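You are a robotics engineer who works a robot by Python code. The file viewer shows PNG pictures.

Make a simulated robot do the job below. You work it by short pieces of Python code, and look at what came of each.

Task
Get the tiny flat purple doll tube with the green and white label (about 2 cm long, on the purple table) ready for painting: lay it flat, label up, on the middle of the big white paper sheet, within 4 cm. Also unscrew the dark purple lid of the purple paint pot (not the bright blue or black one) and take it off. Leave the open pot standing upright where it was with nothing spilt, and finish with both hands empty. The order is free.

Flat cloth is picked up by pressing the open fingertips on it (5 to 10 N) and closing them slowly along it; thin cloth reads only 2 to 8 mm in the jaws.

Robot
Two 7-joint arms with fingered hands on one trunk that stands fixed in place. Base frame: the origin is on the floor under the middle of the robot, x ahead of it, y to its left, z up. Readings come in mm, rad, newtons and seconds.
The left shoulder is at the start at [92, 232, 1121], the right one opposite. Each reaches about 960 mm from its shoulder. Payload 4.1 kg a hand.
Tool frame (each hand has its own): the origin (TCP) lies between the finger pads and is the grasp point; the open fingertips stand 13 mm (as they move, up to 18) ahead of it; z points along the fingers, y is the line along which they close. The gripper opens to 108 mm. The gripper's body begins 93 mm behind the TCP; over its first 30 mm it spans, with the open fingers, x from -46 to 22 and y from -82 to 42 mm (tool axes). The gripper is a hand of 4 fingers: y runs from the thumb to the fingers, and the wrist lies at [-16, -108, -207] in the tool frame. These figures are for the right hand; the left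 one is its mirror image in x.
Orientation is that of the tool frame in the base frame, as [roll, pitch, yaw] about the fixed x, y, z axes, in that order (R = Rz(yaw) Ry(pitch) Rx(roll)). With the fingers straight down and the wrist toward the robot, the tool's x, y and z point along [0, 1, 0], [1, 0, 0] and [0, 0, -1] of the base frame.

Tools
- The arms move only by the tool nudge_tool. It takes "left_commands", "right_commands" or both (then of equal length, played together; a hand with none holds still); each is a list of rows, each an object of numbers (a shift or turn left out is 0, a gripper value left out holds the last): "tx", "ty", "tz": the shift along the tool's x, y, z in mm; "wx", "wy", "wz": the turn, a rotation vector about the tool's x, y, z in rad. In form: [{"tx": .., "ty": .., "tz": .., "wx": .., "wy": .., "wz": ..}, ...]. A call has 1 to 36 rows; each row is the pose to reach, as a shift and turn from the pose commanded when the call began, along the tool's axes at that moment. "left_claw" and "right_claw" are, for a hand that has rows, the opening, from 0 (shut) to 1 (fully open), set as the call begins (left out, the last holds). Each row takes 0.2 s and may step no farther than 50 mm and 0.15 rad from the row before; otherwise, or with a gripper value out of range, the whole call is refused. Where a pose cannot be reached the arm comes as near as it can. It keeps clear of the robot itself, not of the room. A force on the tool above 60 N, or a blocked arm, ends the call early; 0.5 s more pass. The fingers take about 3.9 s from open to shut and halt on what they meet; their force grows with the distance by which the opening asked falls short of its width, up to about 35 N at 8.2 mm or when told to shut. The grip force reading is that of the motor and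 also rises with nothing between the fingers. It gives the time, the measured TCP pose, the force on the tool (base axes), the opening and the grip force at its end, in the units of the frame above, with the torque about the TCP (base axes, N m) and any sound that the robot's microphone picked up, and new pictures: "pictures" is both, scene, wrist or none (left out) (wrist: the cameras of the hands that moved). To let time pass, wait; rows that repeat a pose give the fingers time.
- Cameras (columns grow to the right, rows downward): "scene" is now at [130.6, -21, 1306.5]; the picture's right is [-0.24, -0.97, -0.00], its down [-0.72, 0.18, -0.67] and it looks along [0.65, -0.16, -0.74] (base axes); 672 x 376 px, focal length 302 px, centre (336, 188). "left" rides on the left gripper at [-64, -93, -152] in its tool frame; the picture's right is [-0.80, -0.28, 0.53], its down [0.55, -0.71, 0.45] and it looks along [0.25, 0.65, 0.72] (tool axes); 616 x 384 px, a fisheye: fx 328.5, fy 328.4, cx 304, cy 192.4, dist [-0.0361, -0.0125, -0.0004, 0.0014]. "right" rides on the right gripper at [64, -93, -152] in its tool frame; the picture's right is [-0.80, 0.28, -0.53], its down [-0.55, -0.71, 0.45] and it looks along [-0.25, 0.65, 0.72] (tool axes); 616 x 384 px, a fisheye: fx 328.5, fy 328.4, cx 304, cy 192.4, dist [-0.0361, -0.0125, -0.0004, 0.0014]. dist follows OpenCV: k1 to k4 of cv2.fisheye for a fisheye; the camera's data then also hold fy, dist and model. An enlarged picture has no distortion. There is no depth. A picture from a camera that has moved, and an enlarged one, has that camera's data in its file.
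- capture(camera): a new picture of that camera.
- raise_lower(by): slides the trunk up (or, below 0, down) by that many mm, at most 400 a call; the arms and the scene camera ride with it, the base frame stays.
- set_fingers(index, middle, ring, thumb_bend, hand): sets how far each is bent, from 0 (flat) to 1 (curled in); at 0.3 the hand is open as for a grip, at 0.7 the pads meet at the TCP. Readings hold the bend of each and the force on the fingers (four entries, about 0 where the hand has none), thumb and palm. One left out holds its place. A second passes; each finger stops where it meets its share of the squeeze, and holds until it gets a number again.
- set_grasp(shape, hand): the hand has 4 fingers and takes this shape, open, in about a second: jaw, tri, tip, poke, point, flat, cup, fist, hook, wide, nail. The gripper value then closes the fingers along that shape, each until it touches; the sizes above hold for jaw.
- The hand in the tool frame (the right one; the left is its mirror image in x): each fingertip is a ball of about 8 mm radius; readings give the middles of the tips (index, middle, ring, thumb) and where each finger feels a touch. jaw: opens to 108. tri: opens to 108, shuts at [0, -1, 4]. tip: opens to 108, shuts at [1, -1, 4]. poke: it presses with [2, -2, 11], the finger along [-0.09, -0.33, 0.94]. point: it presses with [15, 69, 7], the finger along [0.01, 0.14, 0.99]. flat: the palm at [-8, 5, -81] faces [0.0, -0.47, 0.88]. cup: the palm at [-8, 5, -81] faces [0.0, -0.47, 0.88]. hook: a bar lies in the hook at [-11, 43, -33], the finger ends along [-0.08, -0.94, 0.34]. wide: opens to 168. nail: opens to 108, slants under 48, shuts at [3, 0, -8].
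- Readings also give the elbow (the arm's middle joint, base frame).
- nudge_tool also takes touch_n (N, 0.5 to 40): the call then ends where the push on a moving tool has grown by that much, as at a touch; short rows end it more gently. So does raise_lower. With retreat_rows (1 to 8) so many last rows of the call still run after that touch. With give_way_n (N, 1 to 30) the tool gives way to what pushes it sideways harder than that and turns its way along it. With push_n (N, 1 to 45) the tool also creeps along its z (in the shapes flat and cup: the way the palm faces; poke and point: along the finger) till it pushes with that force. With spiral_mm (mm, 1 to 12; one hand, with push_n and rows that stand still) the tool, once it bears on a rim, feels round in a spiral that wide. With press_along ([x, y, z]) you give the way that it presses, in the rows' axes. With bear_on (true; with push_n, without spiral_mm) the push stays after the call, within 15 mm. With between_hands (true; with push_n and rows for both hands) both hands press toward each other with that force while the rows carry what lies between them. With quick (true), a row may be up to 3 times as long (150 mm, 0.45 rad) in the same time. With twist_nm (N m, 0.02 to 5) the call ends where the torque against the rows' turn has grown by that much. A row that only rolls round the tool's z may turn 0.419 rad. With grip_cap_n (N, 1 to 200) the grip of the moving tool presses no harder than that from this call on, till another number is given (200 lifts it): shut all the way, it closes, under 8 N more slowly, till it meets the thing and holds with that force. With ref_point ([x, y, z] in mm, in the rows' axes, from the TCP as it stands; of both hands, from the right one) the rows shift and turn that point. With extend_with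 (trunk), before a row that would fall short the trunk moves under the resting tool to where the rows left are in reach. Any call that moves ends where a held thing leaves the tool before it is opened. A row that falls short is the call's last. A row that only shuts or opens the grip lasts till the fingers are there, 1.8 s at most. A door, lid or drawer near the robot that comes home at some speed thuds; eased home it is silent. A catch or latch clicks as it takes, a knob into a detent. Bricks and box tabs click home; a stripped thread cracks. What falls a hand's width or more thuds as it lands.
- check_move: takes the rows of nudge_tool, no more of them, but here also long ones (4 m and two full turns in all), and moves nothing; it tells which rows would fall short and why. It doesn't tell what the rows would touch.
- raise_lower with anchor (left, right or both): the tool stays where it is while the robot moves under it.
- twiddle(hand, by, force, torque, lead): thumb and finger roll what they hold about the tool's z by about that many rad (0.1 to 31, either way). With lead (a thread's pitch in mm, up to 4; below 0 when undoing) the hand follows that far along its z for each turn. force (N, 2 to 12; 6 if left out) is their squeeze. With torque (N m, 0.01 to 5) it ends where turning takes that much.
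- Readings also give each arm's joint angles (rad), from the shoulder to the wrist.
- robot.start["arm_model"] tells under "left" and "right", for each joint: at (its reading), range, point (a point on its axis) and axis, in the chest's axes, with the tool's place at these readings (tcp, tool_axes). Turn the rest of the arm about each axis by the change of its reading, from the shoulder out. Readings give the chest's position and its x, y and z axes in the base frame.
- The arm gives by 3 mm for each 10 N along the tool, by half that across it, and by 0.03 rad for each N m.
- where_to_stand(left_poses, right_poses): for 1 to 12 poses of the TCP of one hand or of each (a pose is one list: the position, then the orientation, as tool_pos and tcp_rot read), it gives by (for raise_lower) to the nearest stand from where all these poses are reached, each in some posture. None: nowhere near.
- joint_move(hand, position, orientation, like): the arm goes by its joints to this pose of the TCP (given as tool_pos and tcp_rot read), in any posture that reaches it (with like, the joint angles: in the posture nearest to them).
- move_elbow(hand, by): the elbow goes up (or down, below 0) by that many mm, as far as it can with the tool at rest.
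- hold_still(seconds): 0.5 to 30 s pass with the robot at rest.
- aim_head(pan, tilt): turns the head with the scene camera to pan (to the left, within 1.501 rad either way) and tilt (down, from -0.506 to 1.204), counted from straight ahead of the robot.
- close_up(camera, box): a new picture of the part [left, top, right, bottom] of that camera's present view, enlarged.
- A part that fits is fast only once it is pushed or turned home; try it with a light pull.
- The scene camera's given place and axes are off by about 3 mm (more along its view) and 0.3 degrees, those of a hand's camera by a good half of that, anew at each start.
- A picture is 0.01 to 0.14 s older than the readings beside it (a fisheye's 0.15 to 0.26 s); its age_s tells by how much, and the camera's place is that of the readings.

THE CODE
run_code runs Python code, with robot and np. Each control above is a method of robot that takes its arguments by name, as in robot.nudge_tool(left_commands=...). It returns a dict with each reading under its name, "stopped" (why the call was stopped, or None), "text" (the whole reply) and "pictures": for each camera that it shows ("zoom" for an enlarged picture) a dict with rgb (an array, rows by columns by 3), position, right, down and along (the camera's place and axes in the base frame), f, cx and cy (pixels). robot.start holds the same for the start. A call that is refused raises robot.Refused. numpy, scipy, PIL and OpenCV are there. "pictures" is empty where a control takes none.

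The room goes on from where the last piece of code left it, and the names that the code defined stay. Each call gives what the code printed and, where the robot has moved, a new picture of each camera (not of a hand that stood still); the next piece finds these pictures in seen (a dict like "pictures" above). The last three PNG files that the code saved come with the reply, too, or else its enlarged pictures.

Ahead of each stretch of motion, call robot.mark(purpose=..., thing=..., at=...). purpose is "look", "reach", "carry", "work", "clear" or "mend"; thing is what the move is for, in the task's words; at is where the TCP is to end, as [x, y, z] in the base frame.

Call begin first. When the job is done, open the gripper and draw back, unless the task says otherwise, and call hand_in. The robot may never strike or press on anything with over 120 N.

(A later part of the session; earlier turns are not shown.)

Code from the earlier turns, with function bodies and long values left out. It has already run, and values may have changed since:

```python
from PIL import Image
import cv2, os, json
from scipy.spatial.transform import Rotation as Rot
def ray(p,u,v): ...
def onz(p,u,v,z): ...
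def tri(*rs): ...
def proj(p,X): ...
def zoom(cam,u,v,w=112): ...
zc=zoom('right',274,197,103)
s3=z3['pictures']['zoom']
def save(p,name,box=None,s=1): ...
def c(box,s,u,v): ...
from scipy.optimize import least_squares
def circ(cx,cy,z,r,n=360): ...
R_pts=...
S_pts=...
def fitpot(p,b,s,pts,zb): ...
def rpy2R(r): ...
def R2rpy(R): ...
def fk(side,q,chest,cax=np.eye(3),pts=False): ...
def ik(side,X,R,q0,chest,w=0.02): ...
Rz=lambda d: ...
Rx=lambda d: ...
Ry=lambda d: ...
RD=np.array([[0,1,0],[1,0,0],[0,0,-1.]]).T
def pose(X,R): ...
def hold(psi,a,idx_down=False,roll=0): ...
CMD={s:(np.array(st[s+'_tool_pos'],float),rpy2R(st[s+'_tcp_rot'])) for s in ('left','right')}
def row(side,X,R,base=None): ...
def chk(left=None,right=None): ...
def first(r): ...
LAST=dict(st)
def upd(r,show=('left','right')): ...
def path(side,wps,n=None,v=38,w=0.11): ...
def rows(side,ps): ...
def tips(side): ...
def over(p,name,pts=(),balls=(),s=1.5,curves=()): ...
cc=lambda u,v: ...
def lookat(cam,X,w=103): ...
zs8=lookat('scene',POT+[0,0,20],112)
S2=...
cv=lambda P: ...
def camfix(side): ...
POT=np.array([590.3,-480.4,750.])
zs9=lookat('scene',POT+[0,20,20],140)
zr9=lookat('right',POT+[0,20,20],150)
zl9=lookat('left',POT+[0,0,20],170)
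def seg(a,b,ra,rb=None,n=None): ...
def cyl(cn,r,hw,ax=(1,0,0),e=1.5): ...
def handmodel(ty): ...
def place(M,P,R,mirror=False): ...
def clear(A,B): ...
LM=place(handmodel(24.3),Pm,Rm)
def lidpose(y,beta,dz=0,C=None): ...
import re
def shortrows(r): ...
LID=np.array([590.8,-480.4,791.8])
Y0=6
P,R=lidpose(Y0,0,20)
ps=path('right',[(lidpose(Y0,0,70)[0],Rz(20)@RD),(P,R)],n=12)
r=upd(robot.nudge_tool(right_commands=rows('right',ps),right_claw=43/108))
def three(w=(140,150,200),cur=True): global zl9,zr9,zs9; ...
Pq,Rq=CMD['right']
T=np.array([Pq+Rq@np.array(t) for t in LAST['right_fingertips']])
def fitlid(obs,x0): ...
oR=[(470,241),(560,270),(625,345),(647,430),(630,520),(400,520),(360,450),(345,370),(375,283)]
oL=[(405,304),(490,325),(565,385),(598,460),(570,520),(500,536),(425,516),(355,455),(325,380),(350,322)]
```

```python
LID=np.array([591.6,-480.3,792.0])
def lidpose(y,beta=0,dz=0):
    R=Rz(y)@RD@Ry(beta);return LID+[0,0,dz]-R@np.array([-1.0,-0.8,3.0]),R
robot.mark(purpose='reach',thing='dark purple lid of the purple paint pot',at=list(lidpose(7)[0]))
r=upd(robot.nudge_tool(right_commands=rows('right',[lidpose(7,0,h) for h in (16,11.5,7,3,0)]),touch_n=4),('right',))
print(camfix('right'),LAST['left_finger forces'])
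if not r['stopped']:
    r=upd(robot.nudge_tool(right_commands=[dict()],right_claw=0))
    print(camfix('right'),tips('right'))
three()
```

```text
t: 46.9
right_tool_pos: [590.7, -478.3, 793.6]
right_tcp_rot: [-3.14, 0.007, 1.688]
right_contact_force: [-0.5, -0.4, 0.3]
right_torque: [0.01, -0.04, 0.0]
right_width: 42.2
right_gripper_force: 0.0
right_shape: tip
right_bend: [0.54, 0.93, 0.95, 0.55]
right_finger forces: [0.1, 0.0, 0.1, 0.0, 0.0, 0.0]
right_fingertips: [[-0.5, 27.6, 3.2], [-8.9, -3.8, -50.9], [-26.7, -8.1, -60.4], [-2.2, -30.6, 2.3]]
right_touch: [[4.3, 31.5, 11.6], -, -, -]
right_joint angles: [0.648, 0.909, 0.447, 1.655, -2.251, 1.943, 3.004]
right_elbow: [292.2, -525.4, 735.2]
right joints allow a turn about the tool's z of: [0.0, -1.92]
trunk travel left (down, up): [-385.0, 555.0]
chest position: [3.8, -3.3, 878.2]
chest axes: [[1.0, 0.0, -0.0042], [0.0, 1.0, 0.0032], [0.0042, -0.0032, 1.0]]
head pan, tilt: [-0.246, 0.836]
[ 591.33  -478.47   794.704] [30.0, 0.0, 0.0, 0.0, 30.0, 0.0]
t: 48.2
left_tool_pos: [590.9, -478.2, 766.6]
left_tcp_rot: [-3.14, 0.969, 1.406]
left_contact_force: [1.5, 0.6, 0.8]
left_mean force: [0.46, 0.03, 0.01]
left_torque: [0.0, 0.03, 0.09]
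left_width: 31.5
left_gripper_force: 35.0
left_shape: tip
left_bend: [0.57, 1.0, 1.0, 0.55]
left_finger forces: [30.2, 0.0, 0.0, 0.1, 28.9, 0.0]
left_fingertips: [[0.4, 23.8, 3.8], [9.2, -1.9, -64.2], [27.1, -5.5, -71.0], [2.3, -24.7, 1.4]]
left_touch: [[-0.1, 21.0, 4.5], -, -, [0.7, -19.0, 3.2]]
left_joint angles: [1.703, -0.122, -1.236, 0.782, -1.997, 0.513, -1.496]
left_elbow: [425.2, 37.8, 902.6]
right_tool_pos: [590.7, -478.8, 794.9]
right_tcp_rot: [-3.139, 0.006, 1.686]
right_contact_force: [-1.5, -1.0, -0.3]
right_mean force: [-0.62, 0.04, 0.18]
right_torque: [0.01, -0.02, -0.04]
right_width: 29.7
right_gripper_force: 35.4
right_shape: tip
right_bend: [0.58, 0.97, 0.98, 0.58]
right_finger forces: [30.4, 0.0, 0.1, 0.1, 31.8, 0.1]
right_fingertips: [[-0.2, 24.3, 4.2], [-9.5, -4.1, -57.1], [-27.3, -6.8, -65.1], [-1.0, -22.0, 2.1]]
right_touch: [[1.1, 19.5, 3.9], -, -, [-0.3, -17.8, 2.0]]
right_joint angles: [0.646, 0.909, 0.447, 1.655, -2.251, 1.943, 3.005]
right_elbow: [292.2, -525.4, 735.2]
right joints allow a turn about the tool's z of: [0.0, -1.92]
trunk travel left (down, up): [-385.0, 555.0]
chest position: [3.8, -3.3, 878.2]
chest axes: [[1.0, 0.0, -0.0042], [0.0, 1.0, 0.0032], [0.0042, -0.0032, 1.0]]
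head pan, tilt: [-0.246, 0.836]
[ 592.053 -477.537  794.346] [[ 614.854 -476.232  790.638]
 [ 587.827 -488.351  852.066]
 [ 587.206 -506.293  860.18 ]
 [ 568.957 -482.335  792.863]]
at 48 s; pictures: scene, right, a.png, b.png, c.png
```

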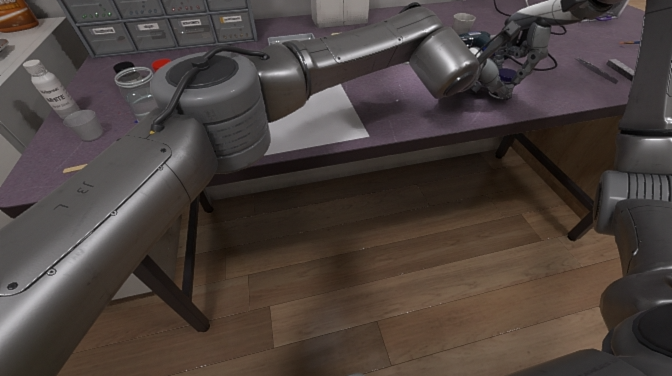

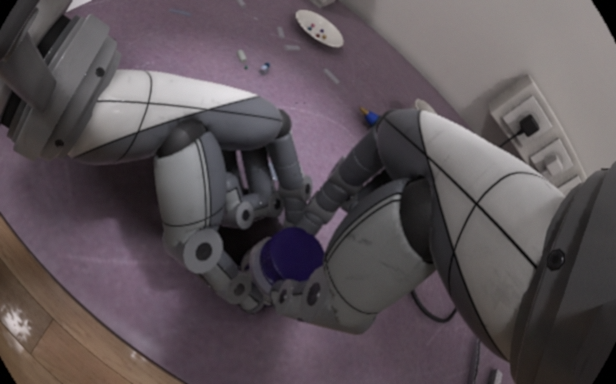

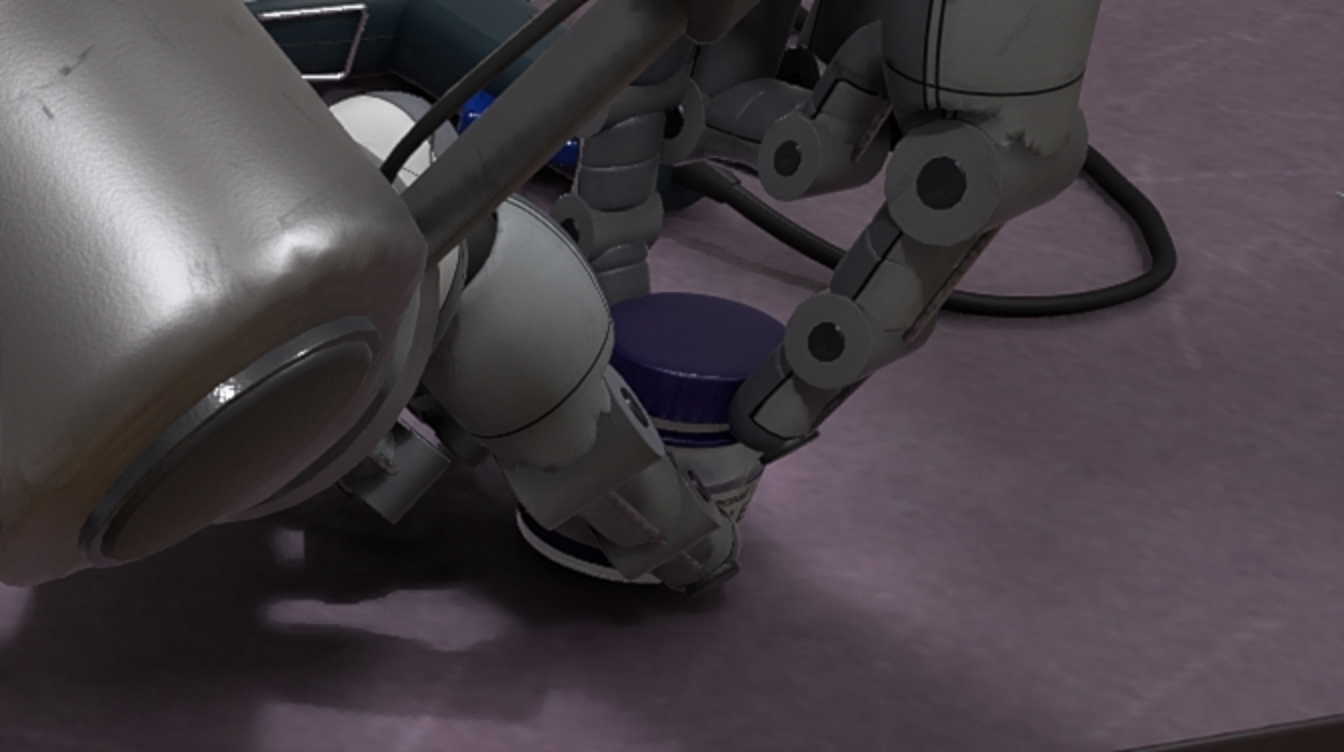

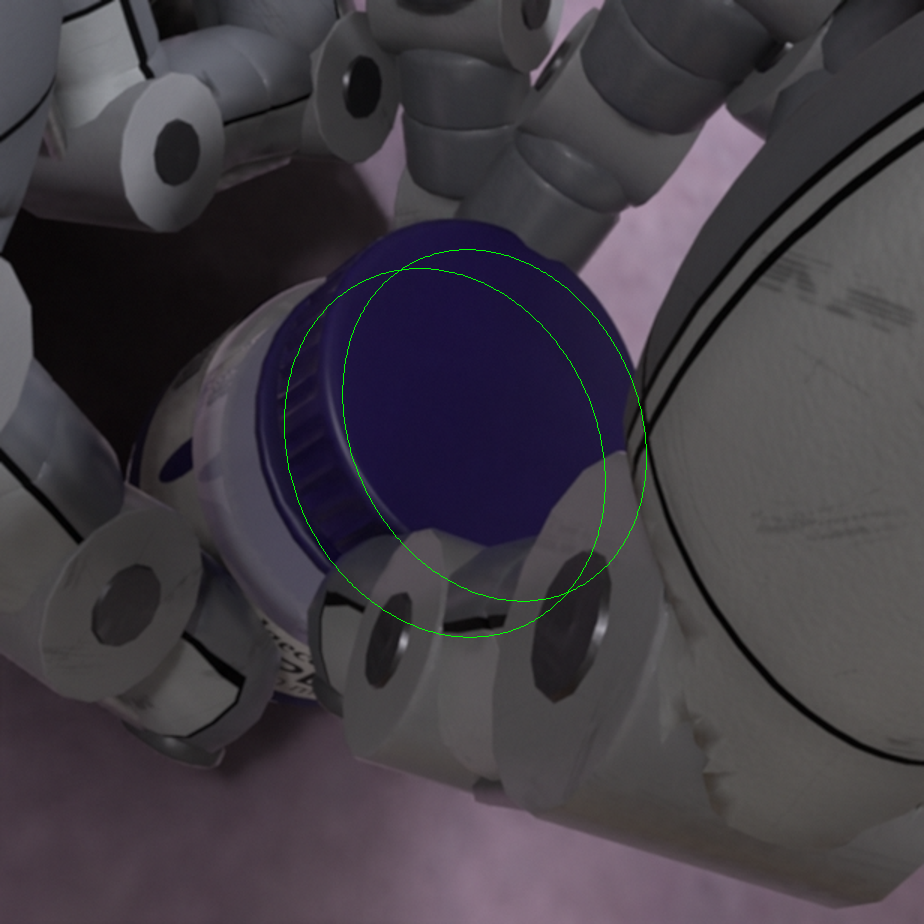

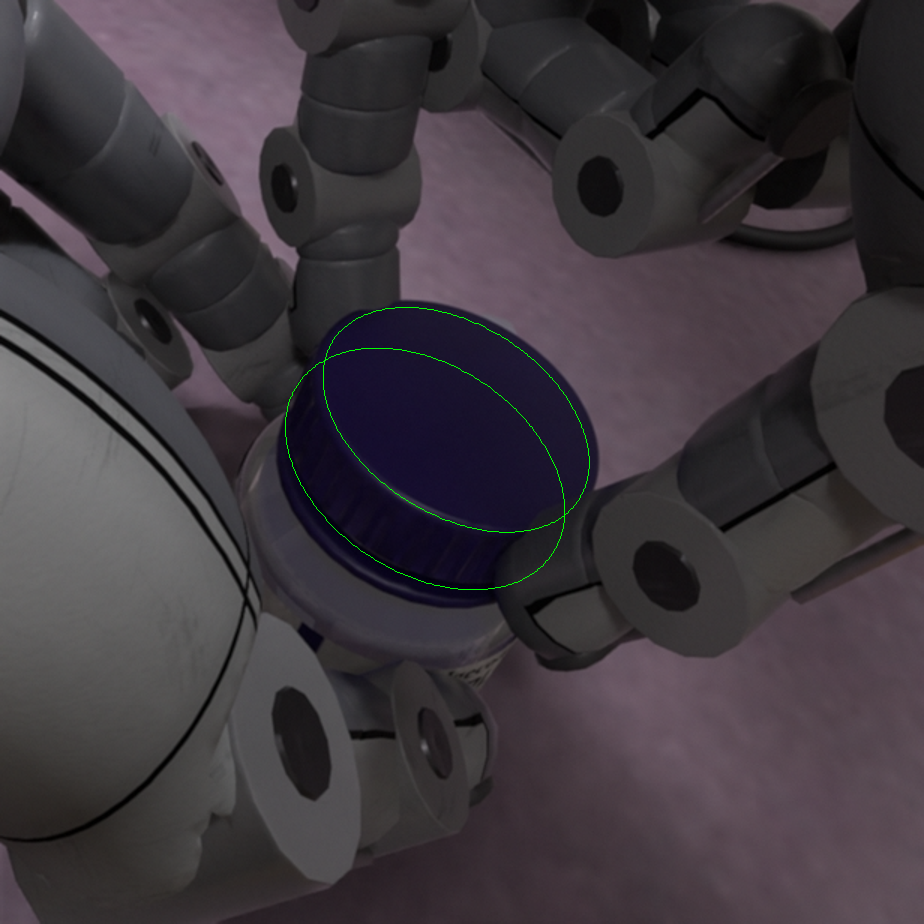

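```python
robot.mark(purpose='work',thing='dark purple lid of the purple paint pot',at=list(CMD['right'][0]))
an=[0.03,0.08,0.14,0.21,0.29,0.37,0.45]
r=upd(robot.nudge_tool(right_commands=[dict(wz=-a,tz=-0.45*a) for a in an],ref_point=[0,1,0],twist_nm=1.5))
print(camfix('right'))
three(cur=False)
```

```text
t: 50.1
left_tool_pos: [591.5, -478.5, 765.9]
left_tcp_rot: [-3.14, 0.971, 1.416]
left_contact_force: [2.0, 2.3, 1.5]
left_torque: [0.02, 0.09, 0.5]
left_width: 31.9
left_gripper_force: 35.1
left_shape: tip
left_bend: [0.57, 1.0, 1.0, 0.55]
left_finger forces: [30.2, 0.0, 0.1, 0.0, 28.5, 0.1]
left_fingertips: [[0.4, 23.8, 3.8], [9.2, -1.9, -64.2], [27.1, -5.5, -71.0], [2.1, -25.1, 2.7]]
left_touch: [[-0.2, 20.7, 5.1], -, -, [2.3, -18.7, 2.4]]
left_joint angles: [1.709, -0.122, -1.239, 0.784, -2.014, 0.52, -1.464]
left_elbow: [425.8, 40.6, 902.8]
right_tool_pos: [590.3, -479.0, 794.7]
right_tcp_rot: [-3.137, -0.003, 2.127]
right_contact_force: [-1.4, -0.8, -0.5]
right_torque: [0.0, -0.03, -0.48]
right_width: 30.4
right_gripper_force: 34.8
right_shape: tip
right_bend: [0.57, 1.0, 1.0, 0.59]
right_finger forces: [28.5, 0.1, 0.0, 0.0, 30.5, 0.1]
right_fingertips: [[-1.0, 25.5, 4.0], [-9.1, -3.4, -62.8], [-27.4, -3.4, -71.0], [-1.3, -20.2, 1.4]]
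right_touch: [[-0.9, 20.3, 4.0], -, -, [-0.9, -15.9, 2.2]]
right_joint angles: [0.634, 1.077, 0.26, 1.442, -1.833, 1.778, 2.672]
right_elbow: [267.4, -560.3, 773.5]
right joints allow a turn about the tool's z of: [0.524, -1.396]
trunk travel left (down, up): [-385.0, 555.0]
chest position: [4.3, -1.8, 878.6]
chest axes: [[1.0, 0.0, -0.0042], [0.0, 1.0, 0.0033], [0.0042, -0.0033, 1.0]]
head pan, tilt: [-0.246, 0.836]
[ 590.136 -476.933  793.883]
at 50 s; pictures: scene, right, a.png, b.png, c.png
```

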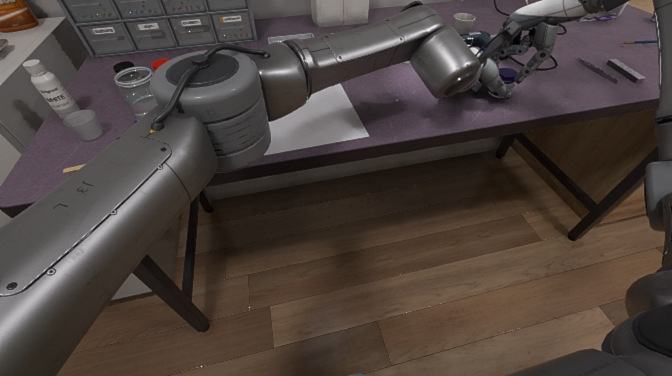

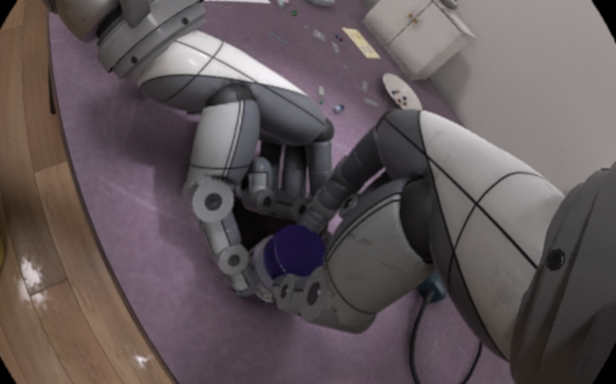

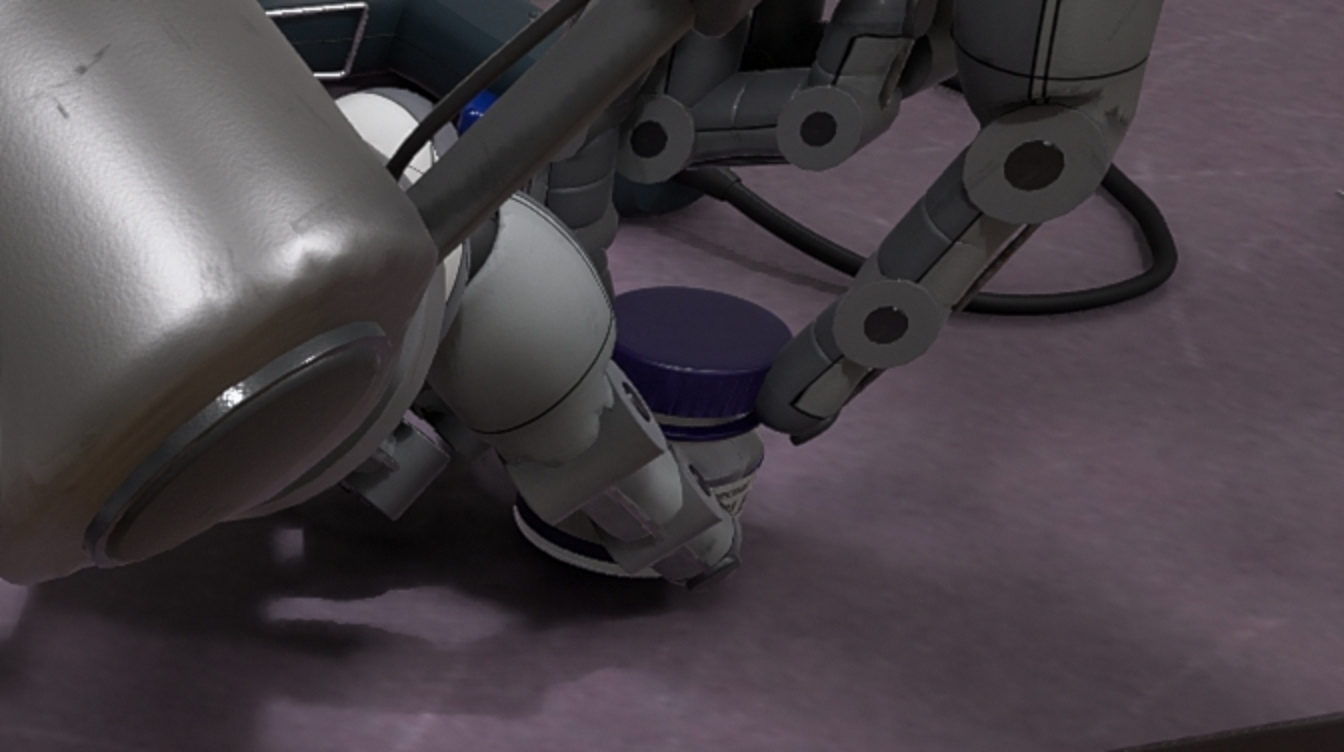

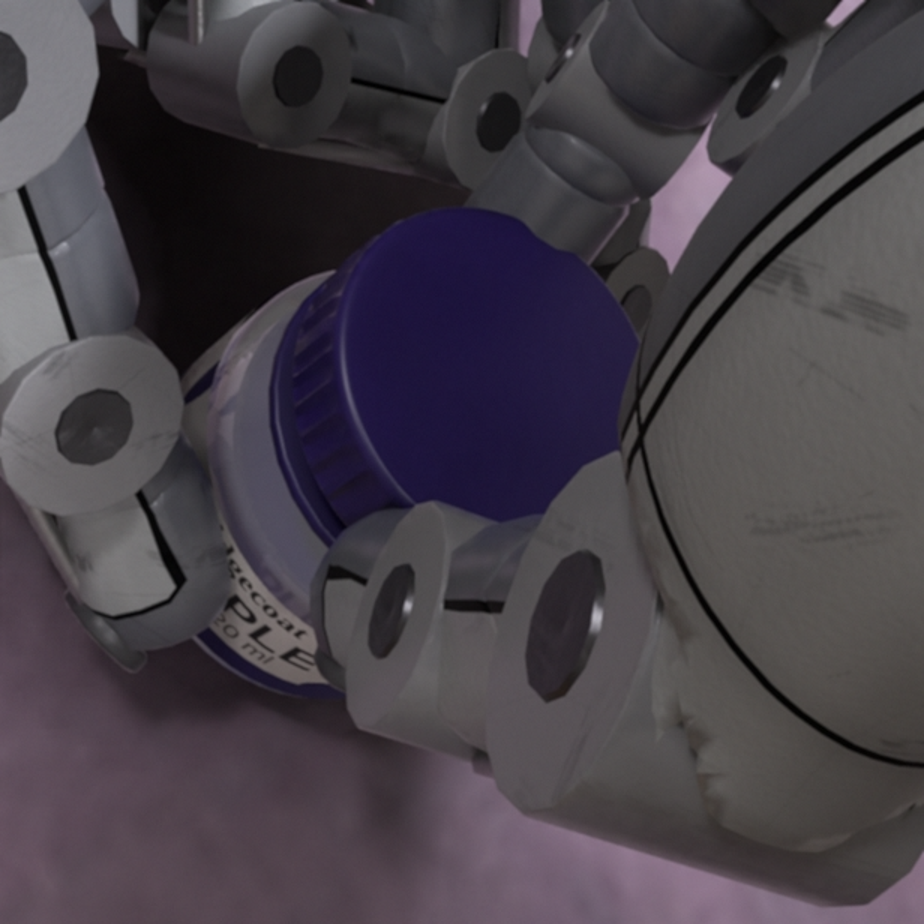

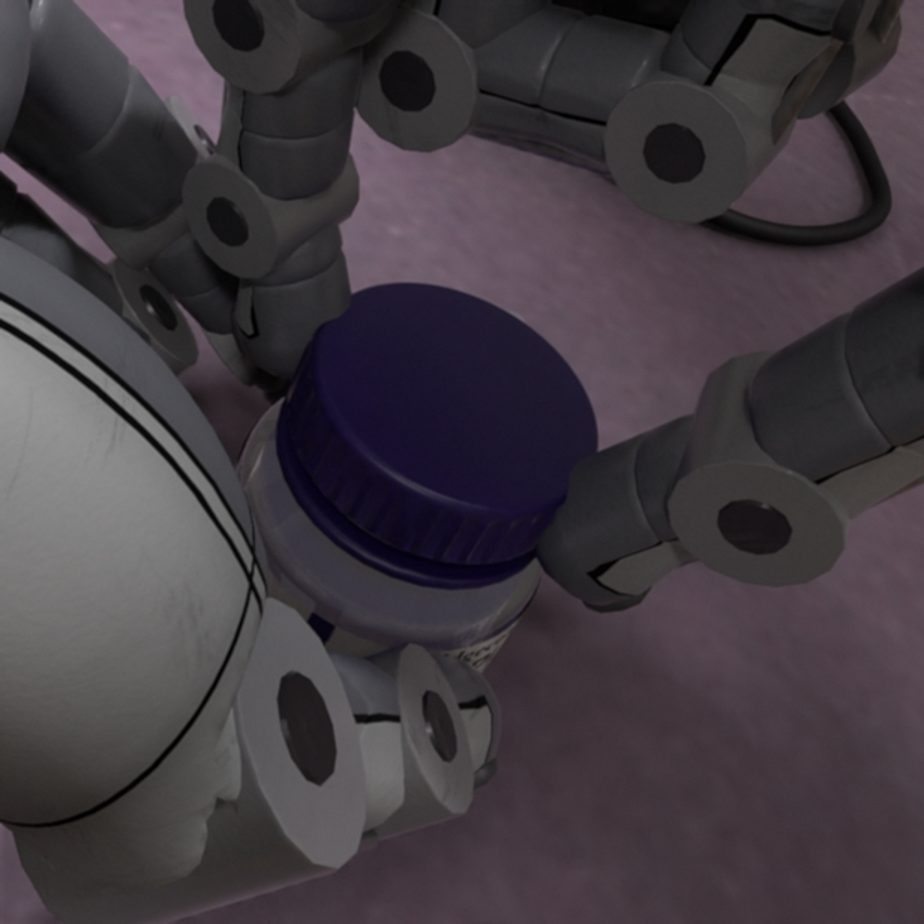

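```python
an=np.array([0.05,0.14,0.25,0.37,0.49,0.61,0.71,0.78])
r=upd(robot.nudge_tool(right_commands=[dict(wz=-float(a),tz=-0.45*float(a)) for a in an],ref_point=[-1,2.2,0],twist_nm=1.0))
print(camfix('right'))
three(cur=False)
```

```text
t: 53.0
left_tool_pos: [592.3, -477.7, 763.8]
left_tcp_rot: [-3.125, 0.963, 1.416]
left_contact_force: [0.5, 0.8, -0.2]
left_torque: [0.01, 0.01, 0.02]
left_width: 41.2
left_gripper_force: 35.2
left_shape: tip
left_bend: [0.53, 1.0, 1.0, 0.57]
left_finger forces: [24.8, 0.0, 0.0, 0.0, 24.7, 0.0]
left_fingertips: [[-2.9, 31.1, 2.7], [9.2, -1.9, -64.2], [27.1, -5.5, -71.0], [1.0, -19.0, 0.9]]
left_touch: [[-2.1, 26.3, 2.5], -, -, [0.6, -14.3, 0.6]]
left_joint angles: [1.696, -0.126, -1.232, 0.77, -1.976, 0.517, -1.522]
left_elbow: [425.9, 39.1, 897.5]
right_tool_pos: [590.2, -481.6, 797.6]
right_tcp_rot: [-3.138, -0.005, 2.923]
right_contact_force: [0.2, -0.4, -0.2]
right_torque: [-0.01, 0.0, -0.02]
right_width: 16.9
right_gripper_force: 34.4
right_shape: tip
right_bend: [0.78, 0.95, 0.97, 0.56]
right_finger forces: [0.0, 0.0, 0.1, 0.0, 0.1, 0.0]
right_fingertips: [[6.1, -17.6, -7.2], [-9.1, -3.5, -54.0], [-26.7, -6.9, -62.9], [-1.4, -25.0, 2.7]]
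right_joint angles: [0.874, 1.229, -0.271, 1.059, -1.314, 1.859, 1.871]
right_elbow: [287.7, -562.9, 852.7]
right joints allow a turn about the tool's z of: [1.047, -0.524]
trunk travel left (down, up): [-386.0, 554.0]
chest position: [4.1, -2.7, 879.4]
chest axes: [[1.0, 0.0, -0.0044], [0.0, 1.0, 0.0035], [0.0044, -0.0035, 1.0]]
head pan, tilt: [-0.246, 0.836]
stopped in row 8 (right hand): the held thing left the tool; the commanded pose is now the measured one
[ 591.182 -480.36   797.149]
at 53 s; pictures: scene, right, left, a.png, b.png, c.png
```

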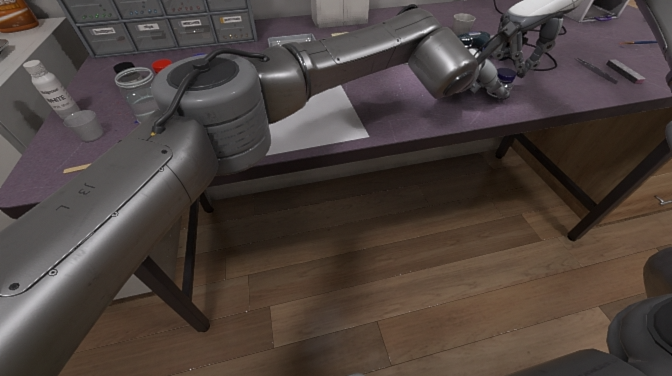

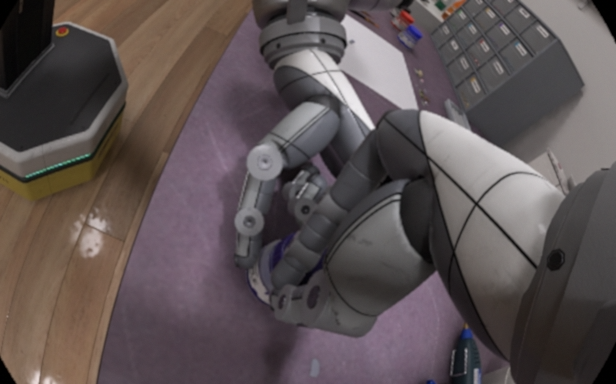

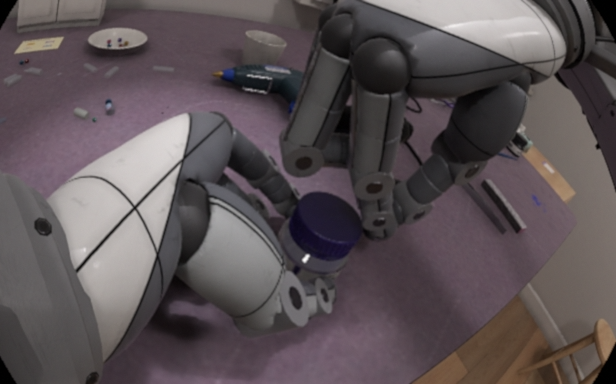

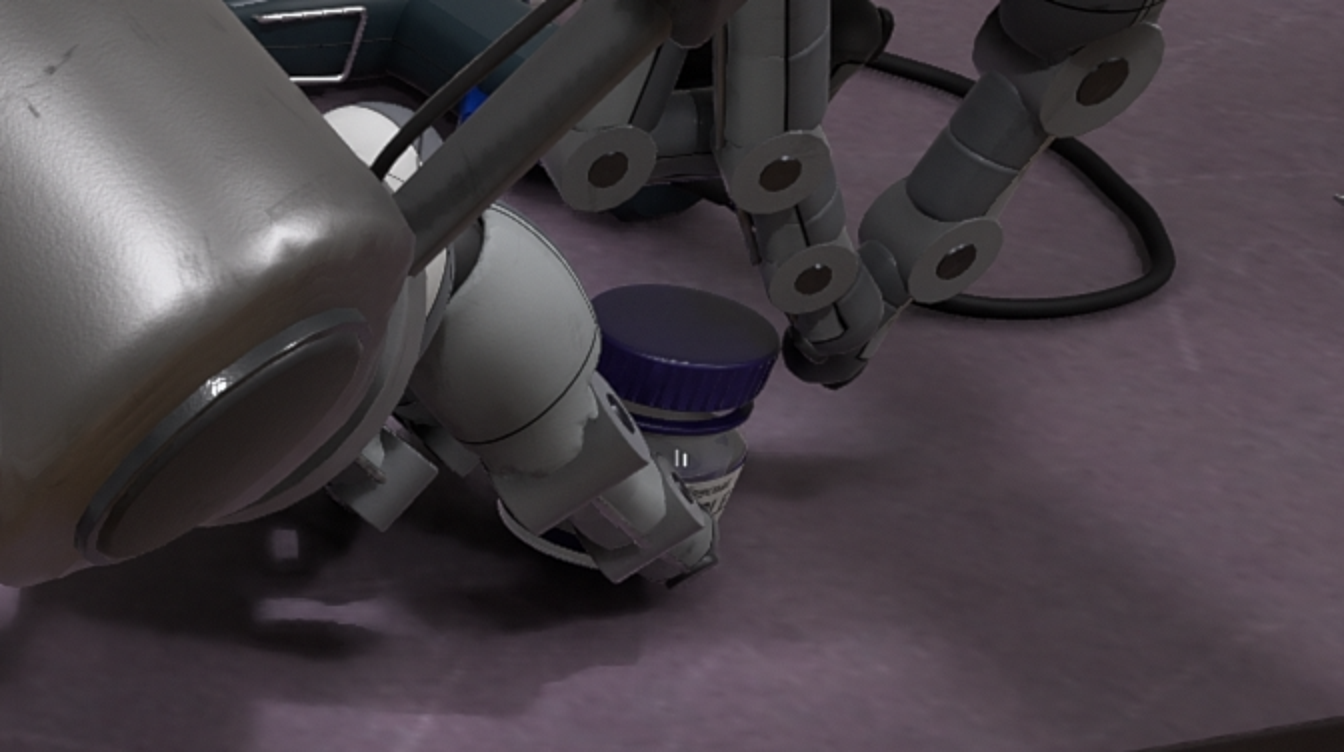

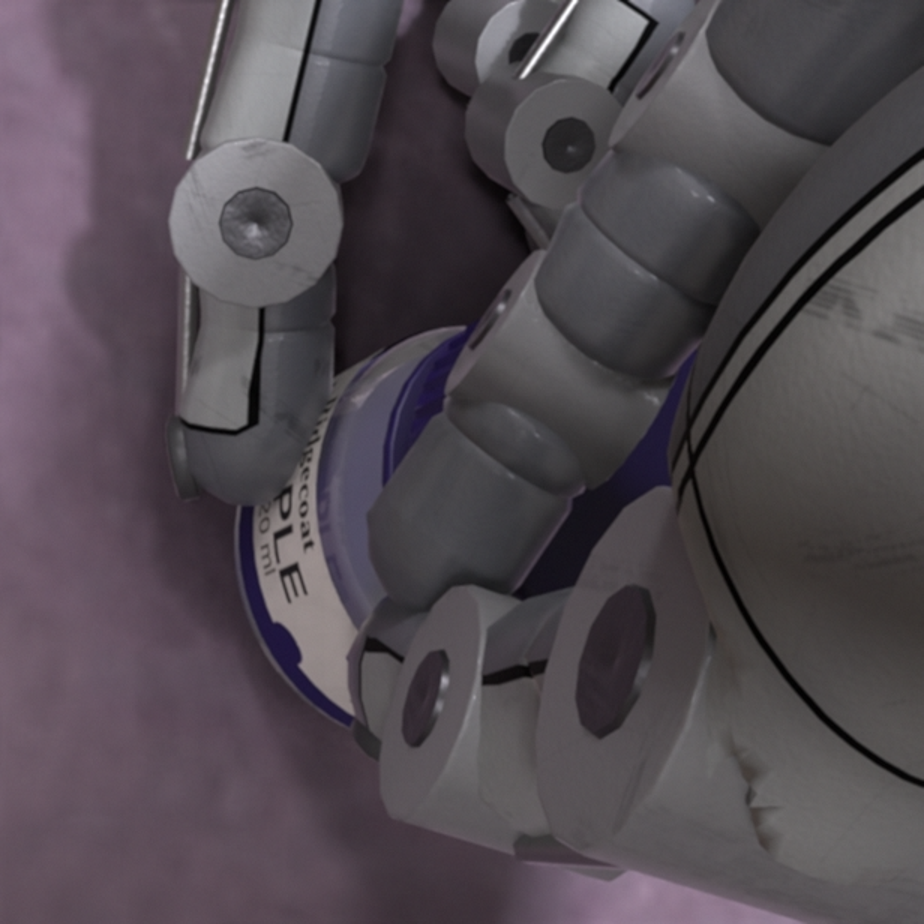

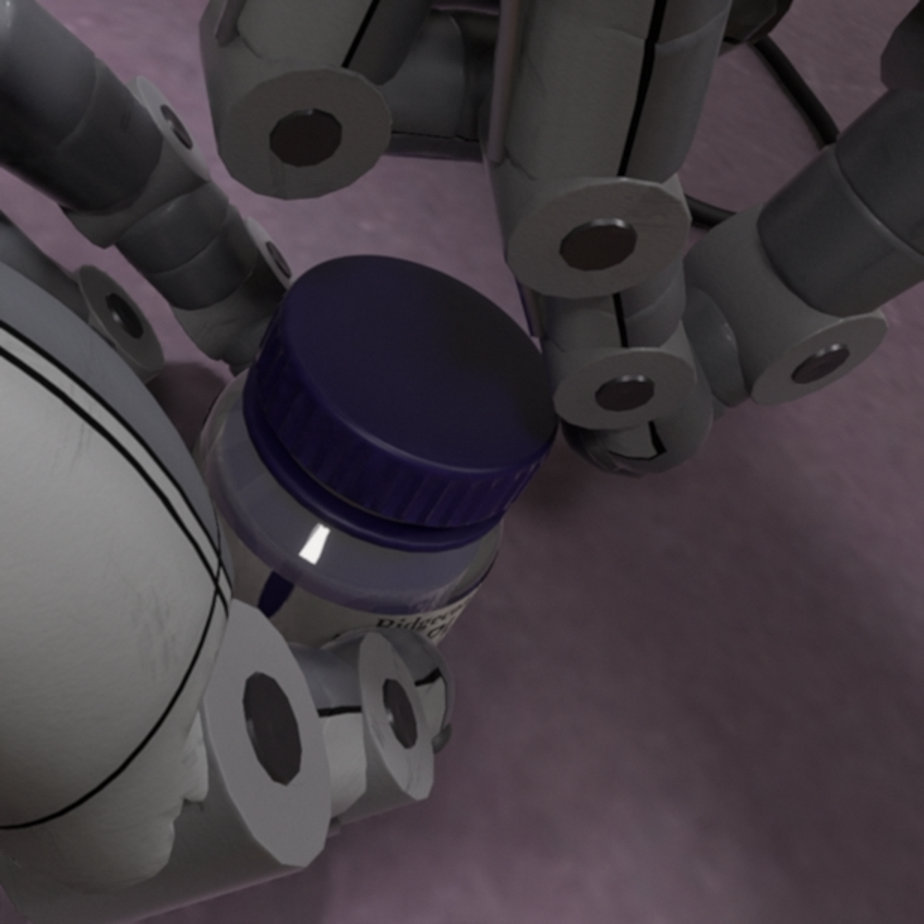

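```python
import glob
fs=sorted(glob.glob('*_zoom.png'));print(fs[-14:])
im=Image.open(fs[-1]);print(im.info)
```

```text
[]
Traceback (most recent call last):
  File "code38", line 4, in <module>
    im=Image.open(fs[-1]);print(im.info)
                  ~~^^^^
IndexError: list index out of range
at 53 s; pictures: none, as the robot has not moved
```

```python
print(os.getcwd(),os.listdir('.'))
```

```text
/workdir/runs/start0 ['now.json', '.link', '.new', 'a.png', '.mark', 'c.png', '.shown', 'printed.txt', 'pics', 'b.png']
at 53 s; pictures: none, as the robot has not moved
```

```python
fs=sorted(glob.glob('pics/*.png'));print(fs[-45:])
im=Image.open([f for f in fs if 'zoom' in f][-1]);print(im.info)
```

```text
['pics/211_right.png', 'pics/214_right.png', 'pics/215_scene.png', 'pics/216_zoom.png', 'pics/217_right.png', 'pics/218_zoom.png', 'pics/219_left.png', 'pics/220_zoom.png', 'pics/221_left.png', 'pics/221_right.png', 'pics/221_scene.png', 'pics/225_left.png', 'pics/225_right.png', 'pics/225_scene.png', 'pics/227_right.png', 'pics/229_right.png', 'pics/230_scene.png', 'pics/231_zoom.png', 'pics/232_right.png', 'pics/233_zoom.png', 'pics/234_left.png', 'pics/235_zoom.png', 'pics/236_left.png', 'pics/236_right.png', 'pics/236_scene.png', 'pics/238_right.png', 'pics/239_scene.png', 'pics/240_zoom.png', 'pics/241_right.png', 'pics/242_zoom.png', 'pics/243_left.png', 'pics/244_zoom.png', 'pics/245_left.png', 'pics/245_right.png', 'pics/245_scene.png', 'pics/247_right.png', 'pics/248_scene.png', 'pics/249_zoom.png', 'pics/250_right.png', 'pics/251_zoom.png', 'pics/252_left.png', 'pics/253_zoom.png', 'pics/254_left.png', 'pics/254_right.png', 'pics/254_scene.png']
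{}
at 53 s; pictures: none, as the robot has not moved
```

```python
def enh(f,box,s=4,g=4.0):
    a=np.array(Image.open(f'pics/{f}_zoom.png').convert('RGB')).astype(float)
    x0,y0,x1,y1=[int(v/1.5) for v in box];a=a[y0:y1,x0:x1].mean(2)
    a=cv2.resize(cv2.GaussianBlur(a,(0,0),0.7),None,fx=s,fy=s,interpolation=cv2.INTER_CUBIC)
    return np.clip((a-12)*g,0,255).astype(np.uint8)
Image.fromarray(np.hstack([enh(233,(240,195,660,600),2.6),enh(242,(240,195,660,600),2.6)])).save('a.png')
Image.fromarray(np.hstack([enh(235,(255,270,615,630),2.3,5),enh(244,(255,255,615,615),2.3,5),enh(253,(225,225,585,585),2.3,5)])).save('b.png')
```

```text
at 53 s; pictures: a.png, b.png
```

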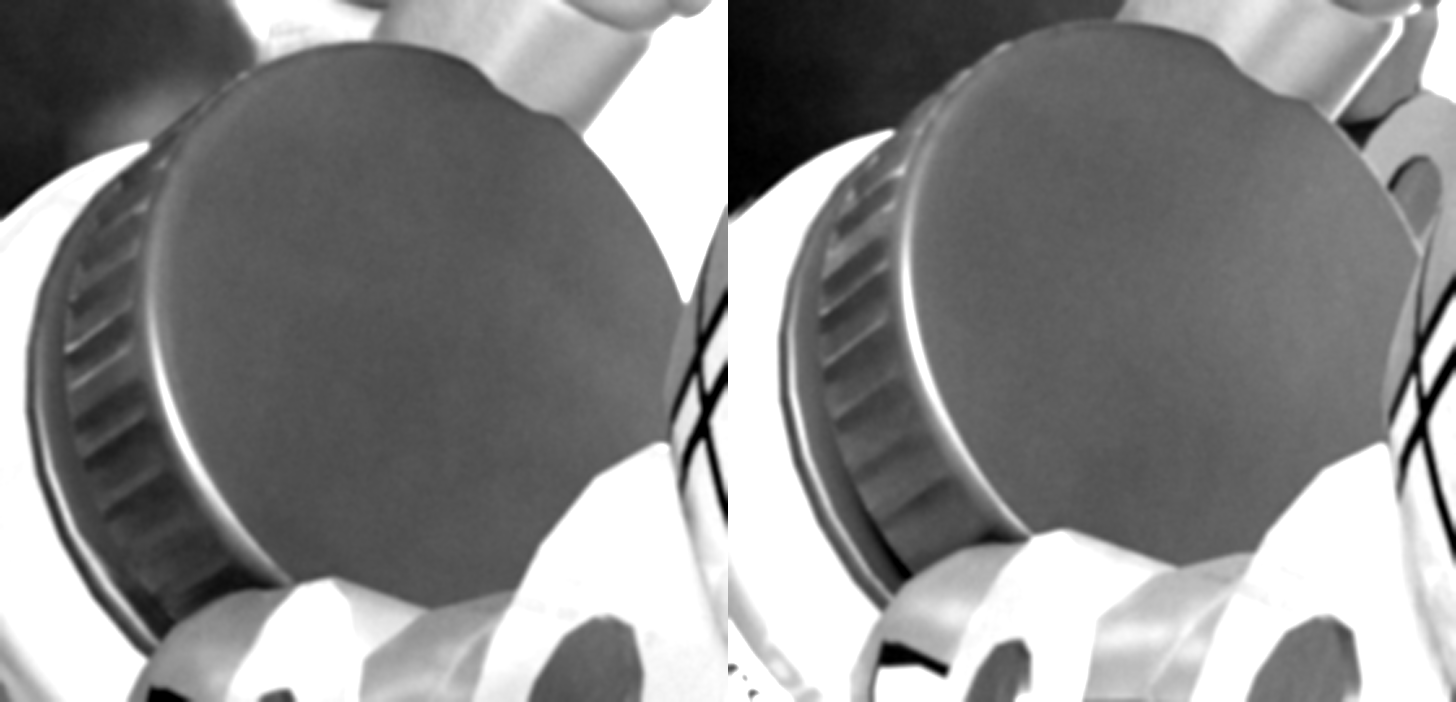

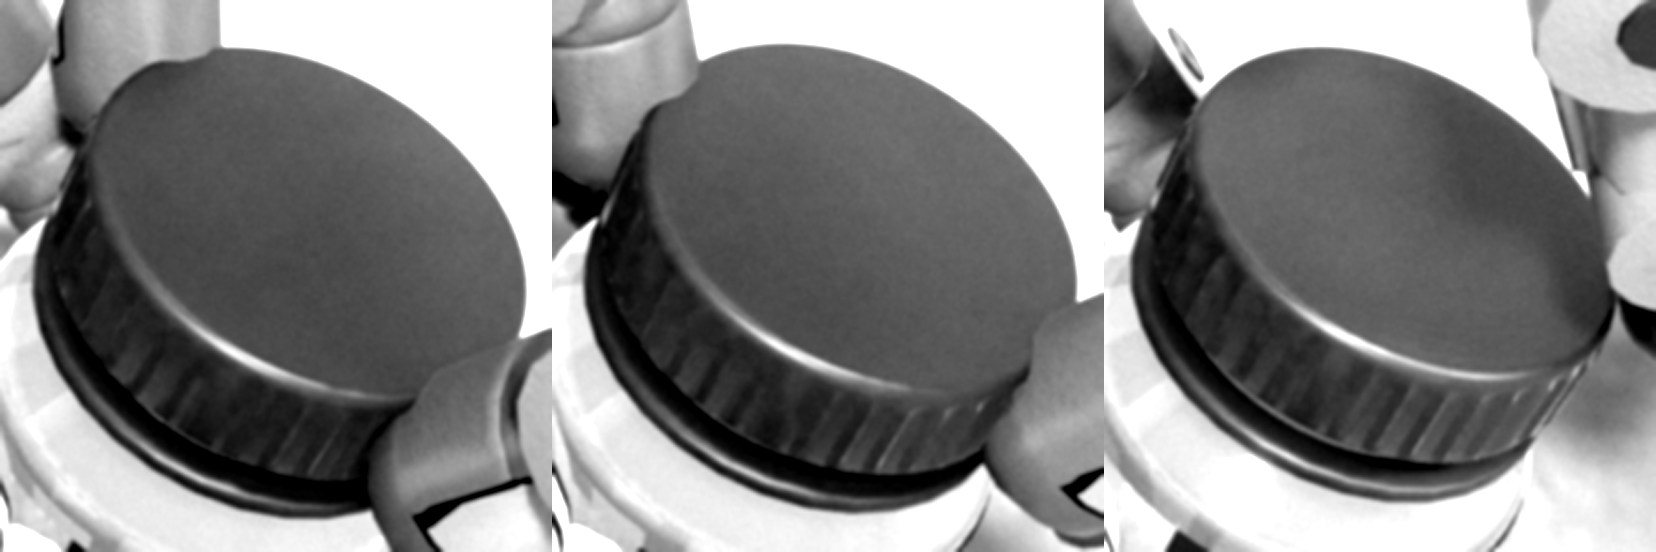

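```python
zlA=lookat('left',POT+[5,0,30],115);zrA=lookat('right',POT+[0,0,25],120);zsA=lookat('scene',POT+[5,0,25],112)
def bright(p,g=1.8):
    q=dict(p);q['rgb']=(255*(p['rgb']/255.)**(1/g)).astype(np.uint8);return q
over(bright(zlA,1.4),'a.png');over(bright(zrA,1.4),'b.png');save(bright(zsA,1.4),'c.png',(200,40,520,360),3)
```

```text
at 54 s; pictures: a.png, b.png, c.png
```

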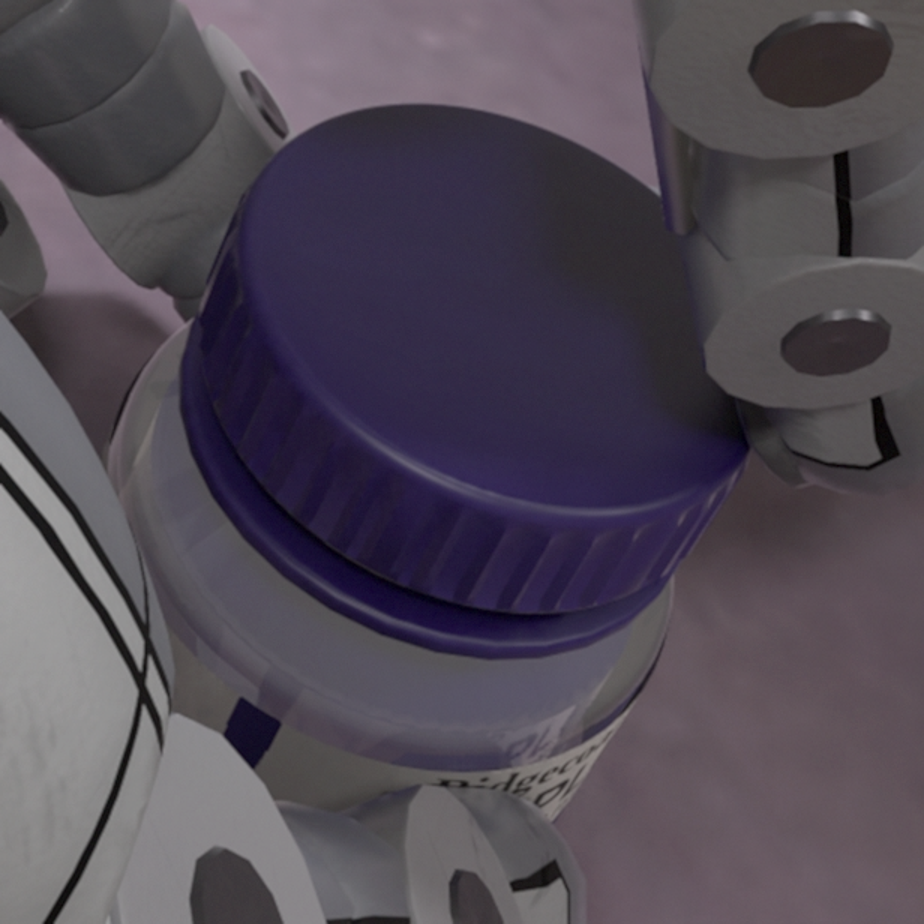

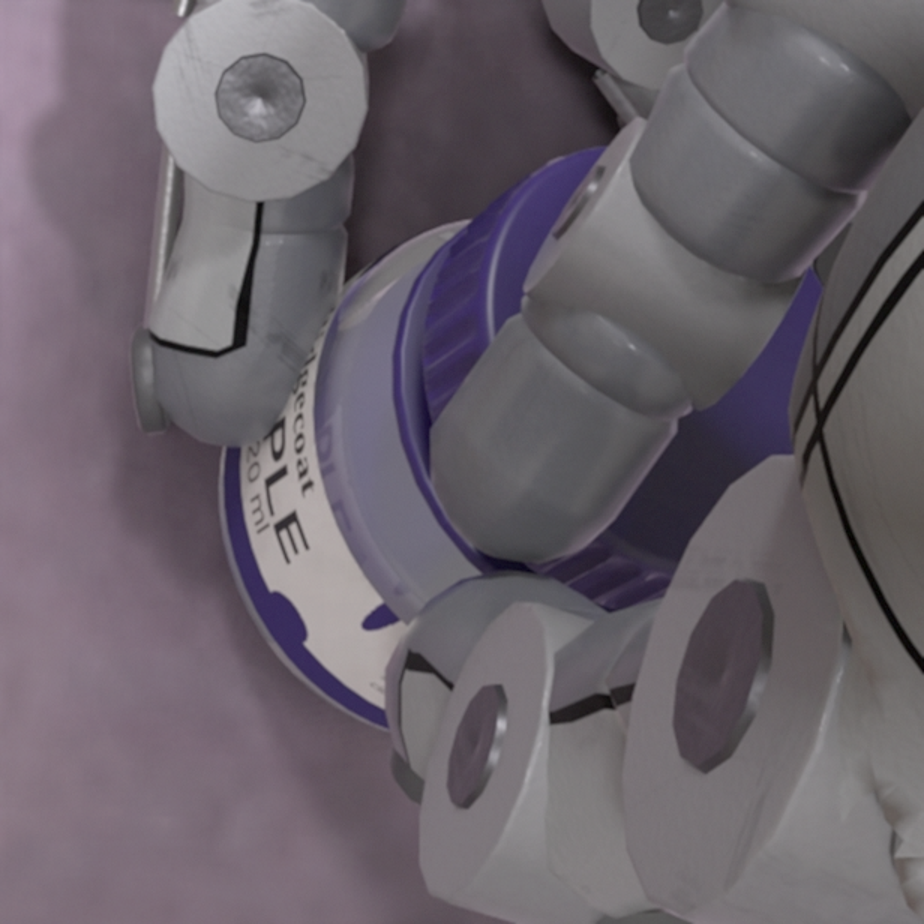

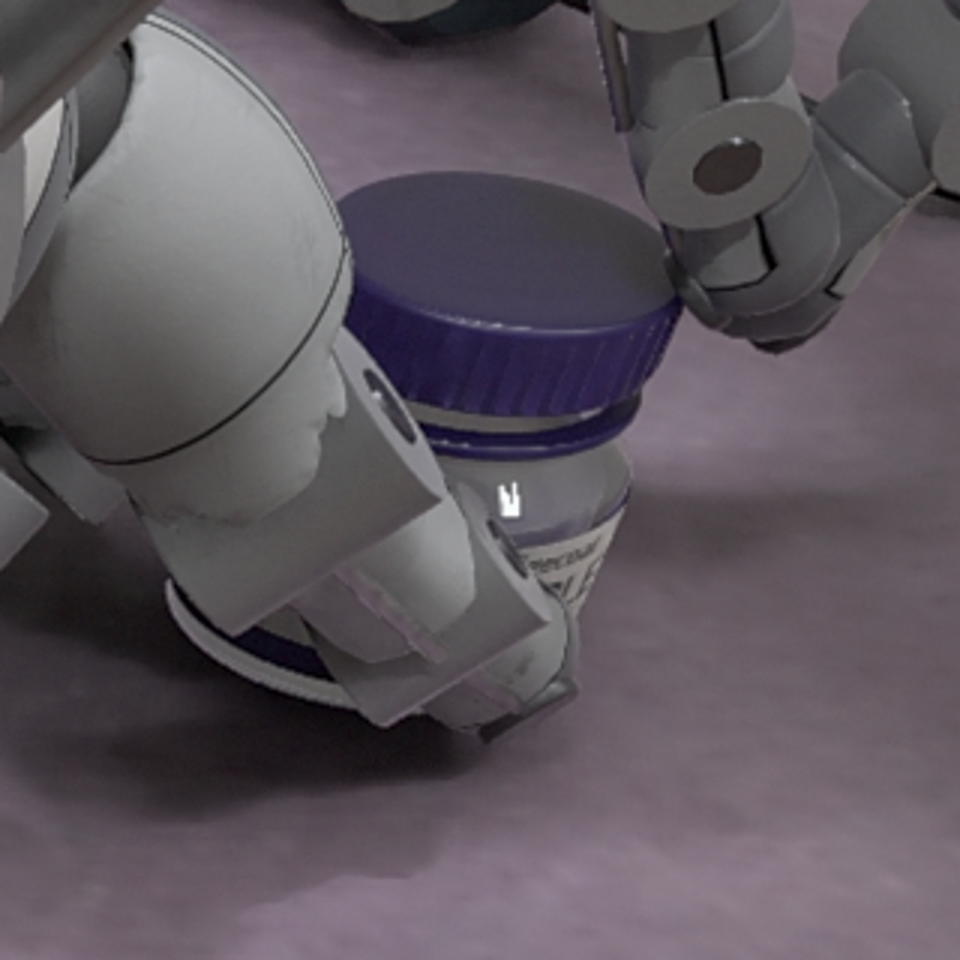

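```python
def potres(obs,B,tilt,m):
    Rp=Rot.from_rotvec([tilt[0],tilt[1],0]).as_matrix();o=[]
    for p,b,s,pts in obs:
        for k,qs in pts.items():
            z,rr=m[k]
            for q in qs:
                o_,d_=ray(p,*c(b,s,*q));o_=Rp.T@(o_-B);d_=Rp.T@d_;X=o_+d_*(z-o_[2])/d_[2]
                n=X[:2]/np.hypot(*X[:2]);t=np.array([-n[1],n[0],0]);w=np.cross(t,d_);w/=np.linalg.norm(w)
                o.append((np.hypot(*X[:2])-rr)*abs(w[:2]@n))
    return o
LA={'top':[(410,104),(520,122),(620,168),(330,122),(272,165),(243,245),(280,345),(370,437),(460,487),(570,514),(670,503),(735,465)],
    'lidbot':[(198,350),(225,430),(290,515),(390,582),(500,612),(600,604),(665,575)],
    'ring':[(180,400),(215,495),(300,585),(400,638),(510,659),(600,640)],
    'labtop':[(190,655),(245,699),(320,740),(400,764),(480,772),(560,755),(620,716)]}
RA={'top':[(491,320),(492,260),(515,205),(555,162),(590,148)],'lidbot':[(424,340),(428,400),(437,285)],'ring':[(393,360),(405,455),(440,520),(405,300)],'labtop':[(316,400),(325,480),(355,560),(400,618)],'labbot':[(224,480),(238,565),(275,640),(330,697),(380,723)]}
SA={'top':[(460,172),(570,188),(650,225),(380,183),(375,285),(470,320),(560,331),(650,318)],'lidbot':[(420,402),(490,415),(560,416),(615,403)],'ring':[(450,456),(520,461),(590,448),(635,415)],'labtop':[(530,547),(575,535),(615,515)],'labbot':[(200,620),(260,657),(320,680)]}
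def mk(x): return {'top':(x[0],x[1]),'lidbot':(x[2],x[3]),'ring':(x[4],x[5]),'labtop':(22,x[6]),'labbot':(x[7],x[6])}
m0=[44.7,18.2,35.5,19.1,31,19,22.2,4]
# reference: upright pot, earlier pictures (own offset per camera)
def f0(x):
    m=mk(x[:8]);return potres([(zs8,(0,0),2,S2)],np.r_[x[8:10],750],(0,0),m)+potres([(zc,(170,180),3,R_pts)],np.r_[x[10:12],750],(0,0),m)+potres([(s3,(252,120),5,S_pts)],np.r_[x[12:14],750],(0,0),m)
r0=least_squares(f0,m0+[594,-486,590,-480,593,-487]);print(r0.x,np.std(r0.fun));mref=r0.x[:8];soff=np.r_[r0.x[8:10]-POT[:2],0]
def f1(x):
    mm=mref.copy();mm[0]+=x[5];mm[2]+=x[5];m=mk(mm)
    return potres([(zlA,(0,0),1.5,LA)],x[:3],x[3:5],m)+potres([(zrA,(0,0),1.5,RA)],x[:3]+x[6:9],x[3:5],m)+potres([(zsA,(200,40),3,SA)],x[:3]+soff+x[9:12],x[3:5],m)+list(0.3*x[6:12])
r1=least_squares(f1,[596,-479,751,0,0,0]+[0]*6);print(r1.x,np.degrees(r1.x[3:5]),np.std(r1.fun))
Rp=Rot.from_rotvec([*r1.x[3:5],0]).as_matrix();print('axis',Rp[:,2],'lid top',r1.x[:3]+Rp[:,2]*(mref[0]+r1.x[5]))
print(camfix('left'),tips('left'))
```

```text
[  45.08    18.625   36.495   19.43    31.109   18.667   21.436    4.09   593.202 -486.2    589.573 -480.186  592.231 -486.157] 0.33928936479025873
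[ 595.42  -478.963  750.397   -0.028    0.03     0.43     0.78     1.095    0.727    0.236   -0.524    0.22 ] [-1.627  1.716] 0.21561813499123023
axis [0.03  0.028 0.999] lid top [ 596.782 -477.671  795.868]
[ 592.388 -475.858  765.292] [[ 622.317 -486.732  764.344]
 [ 600.414 -420.29   792.923]
 [ 599.413 -404.089  782.145]
 [ 573.529 -474.679  762.645]]
at 54 s; pictures: none, as the robot has not moved
```

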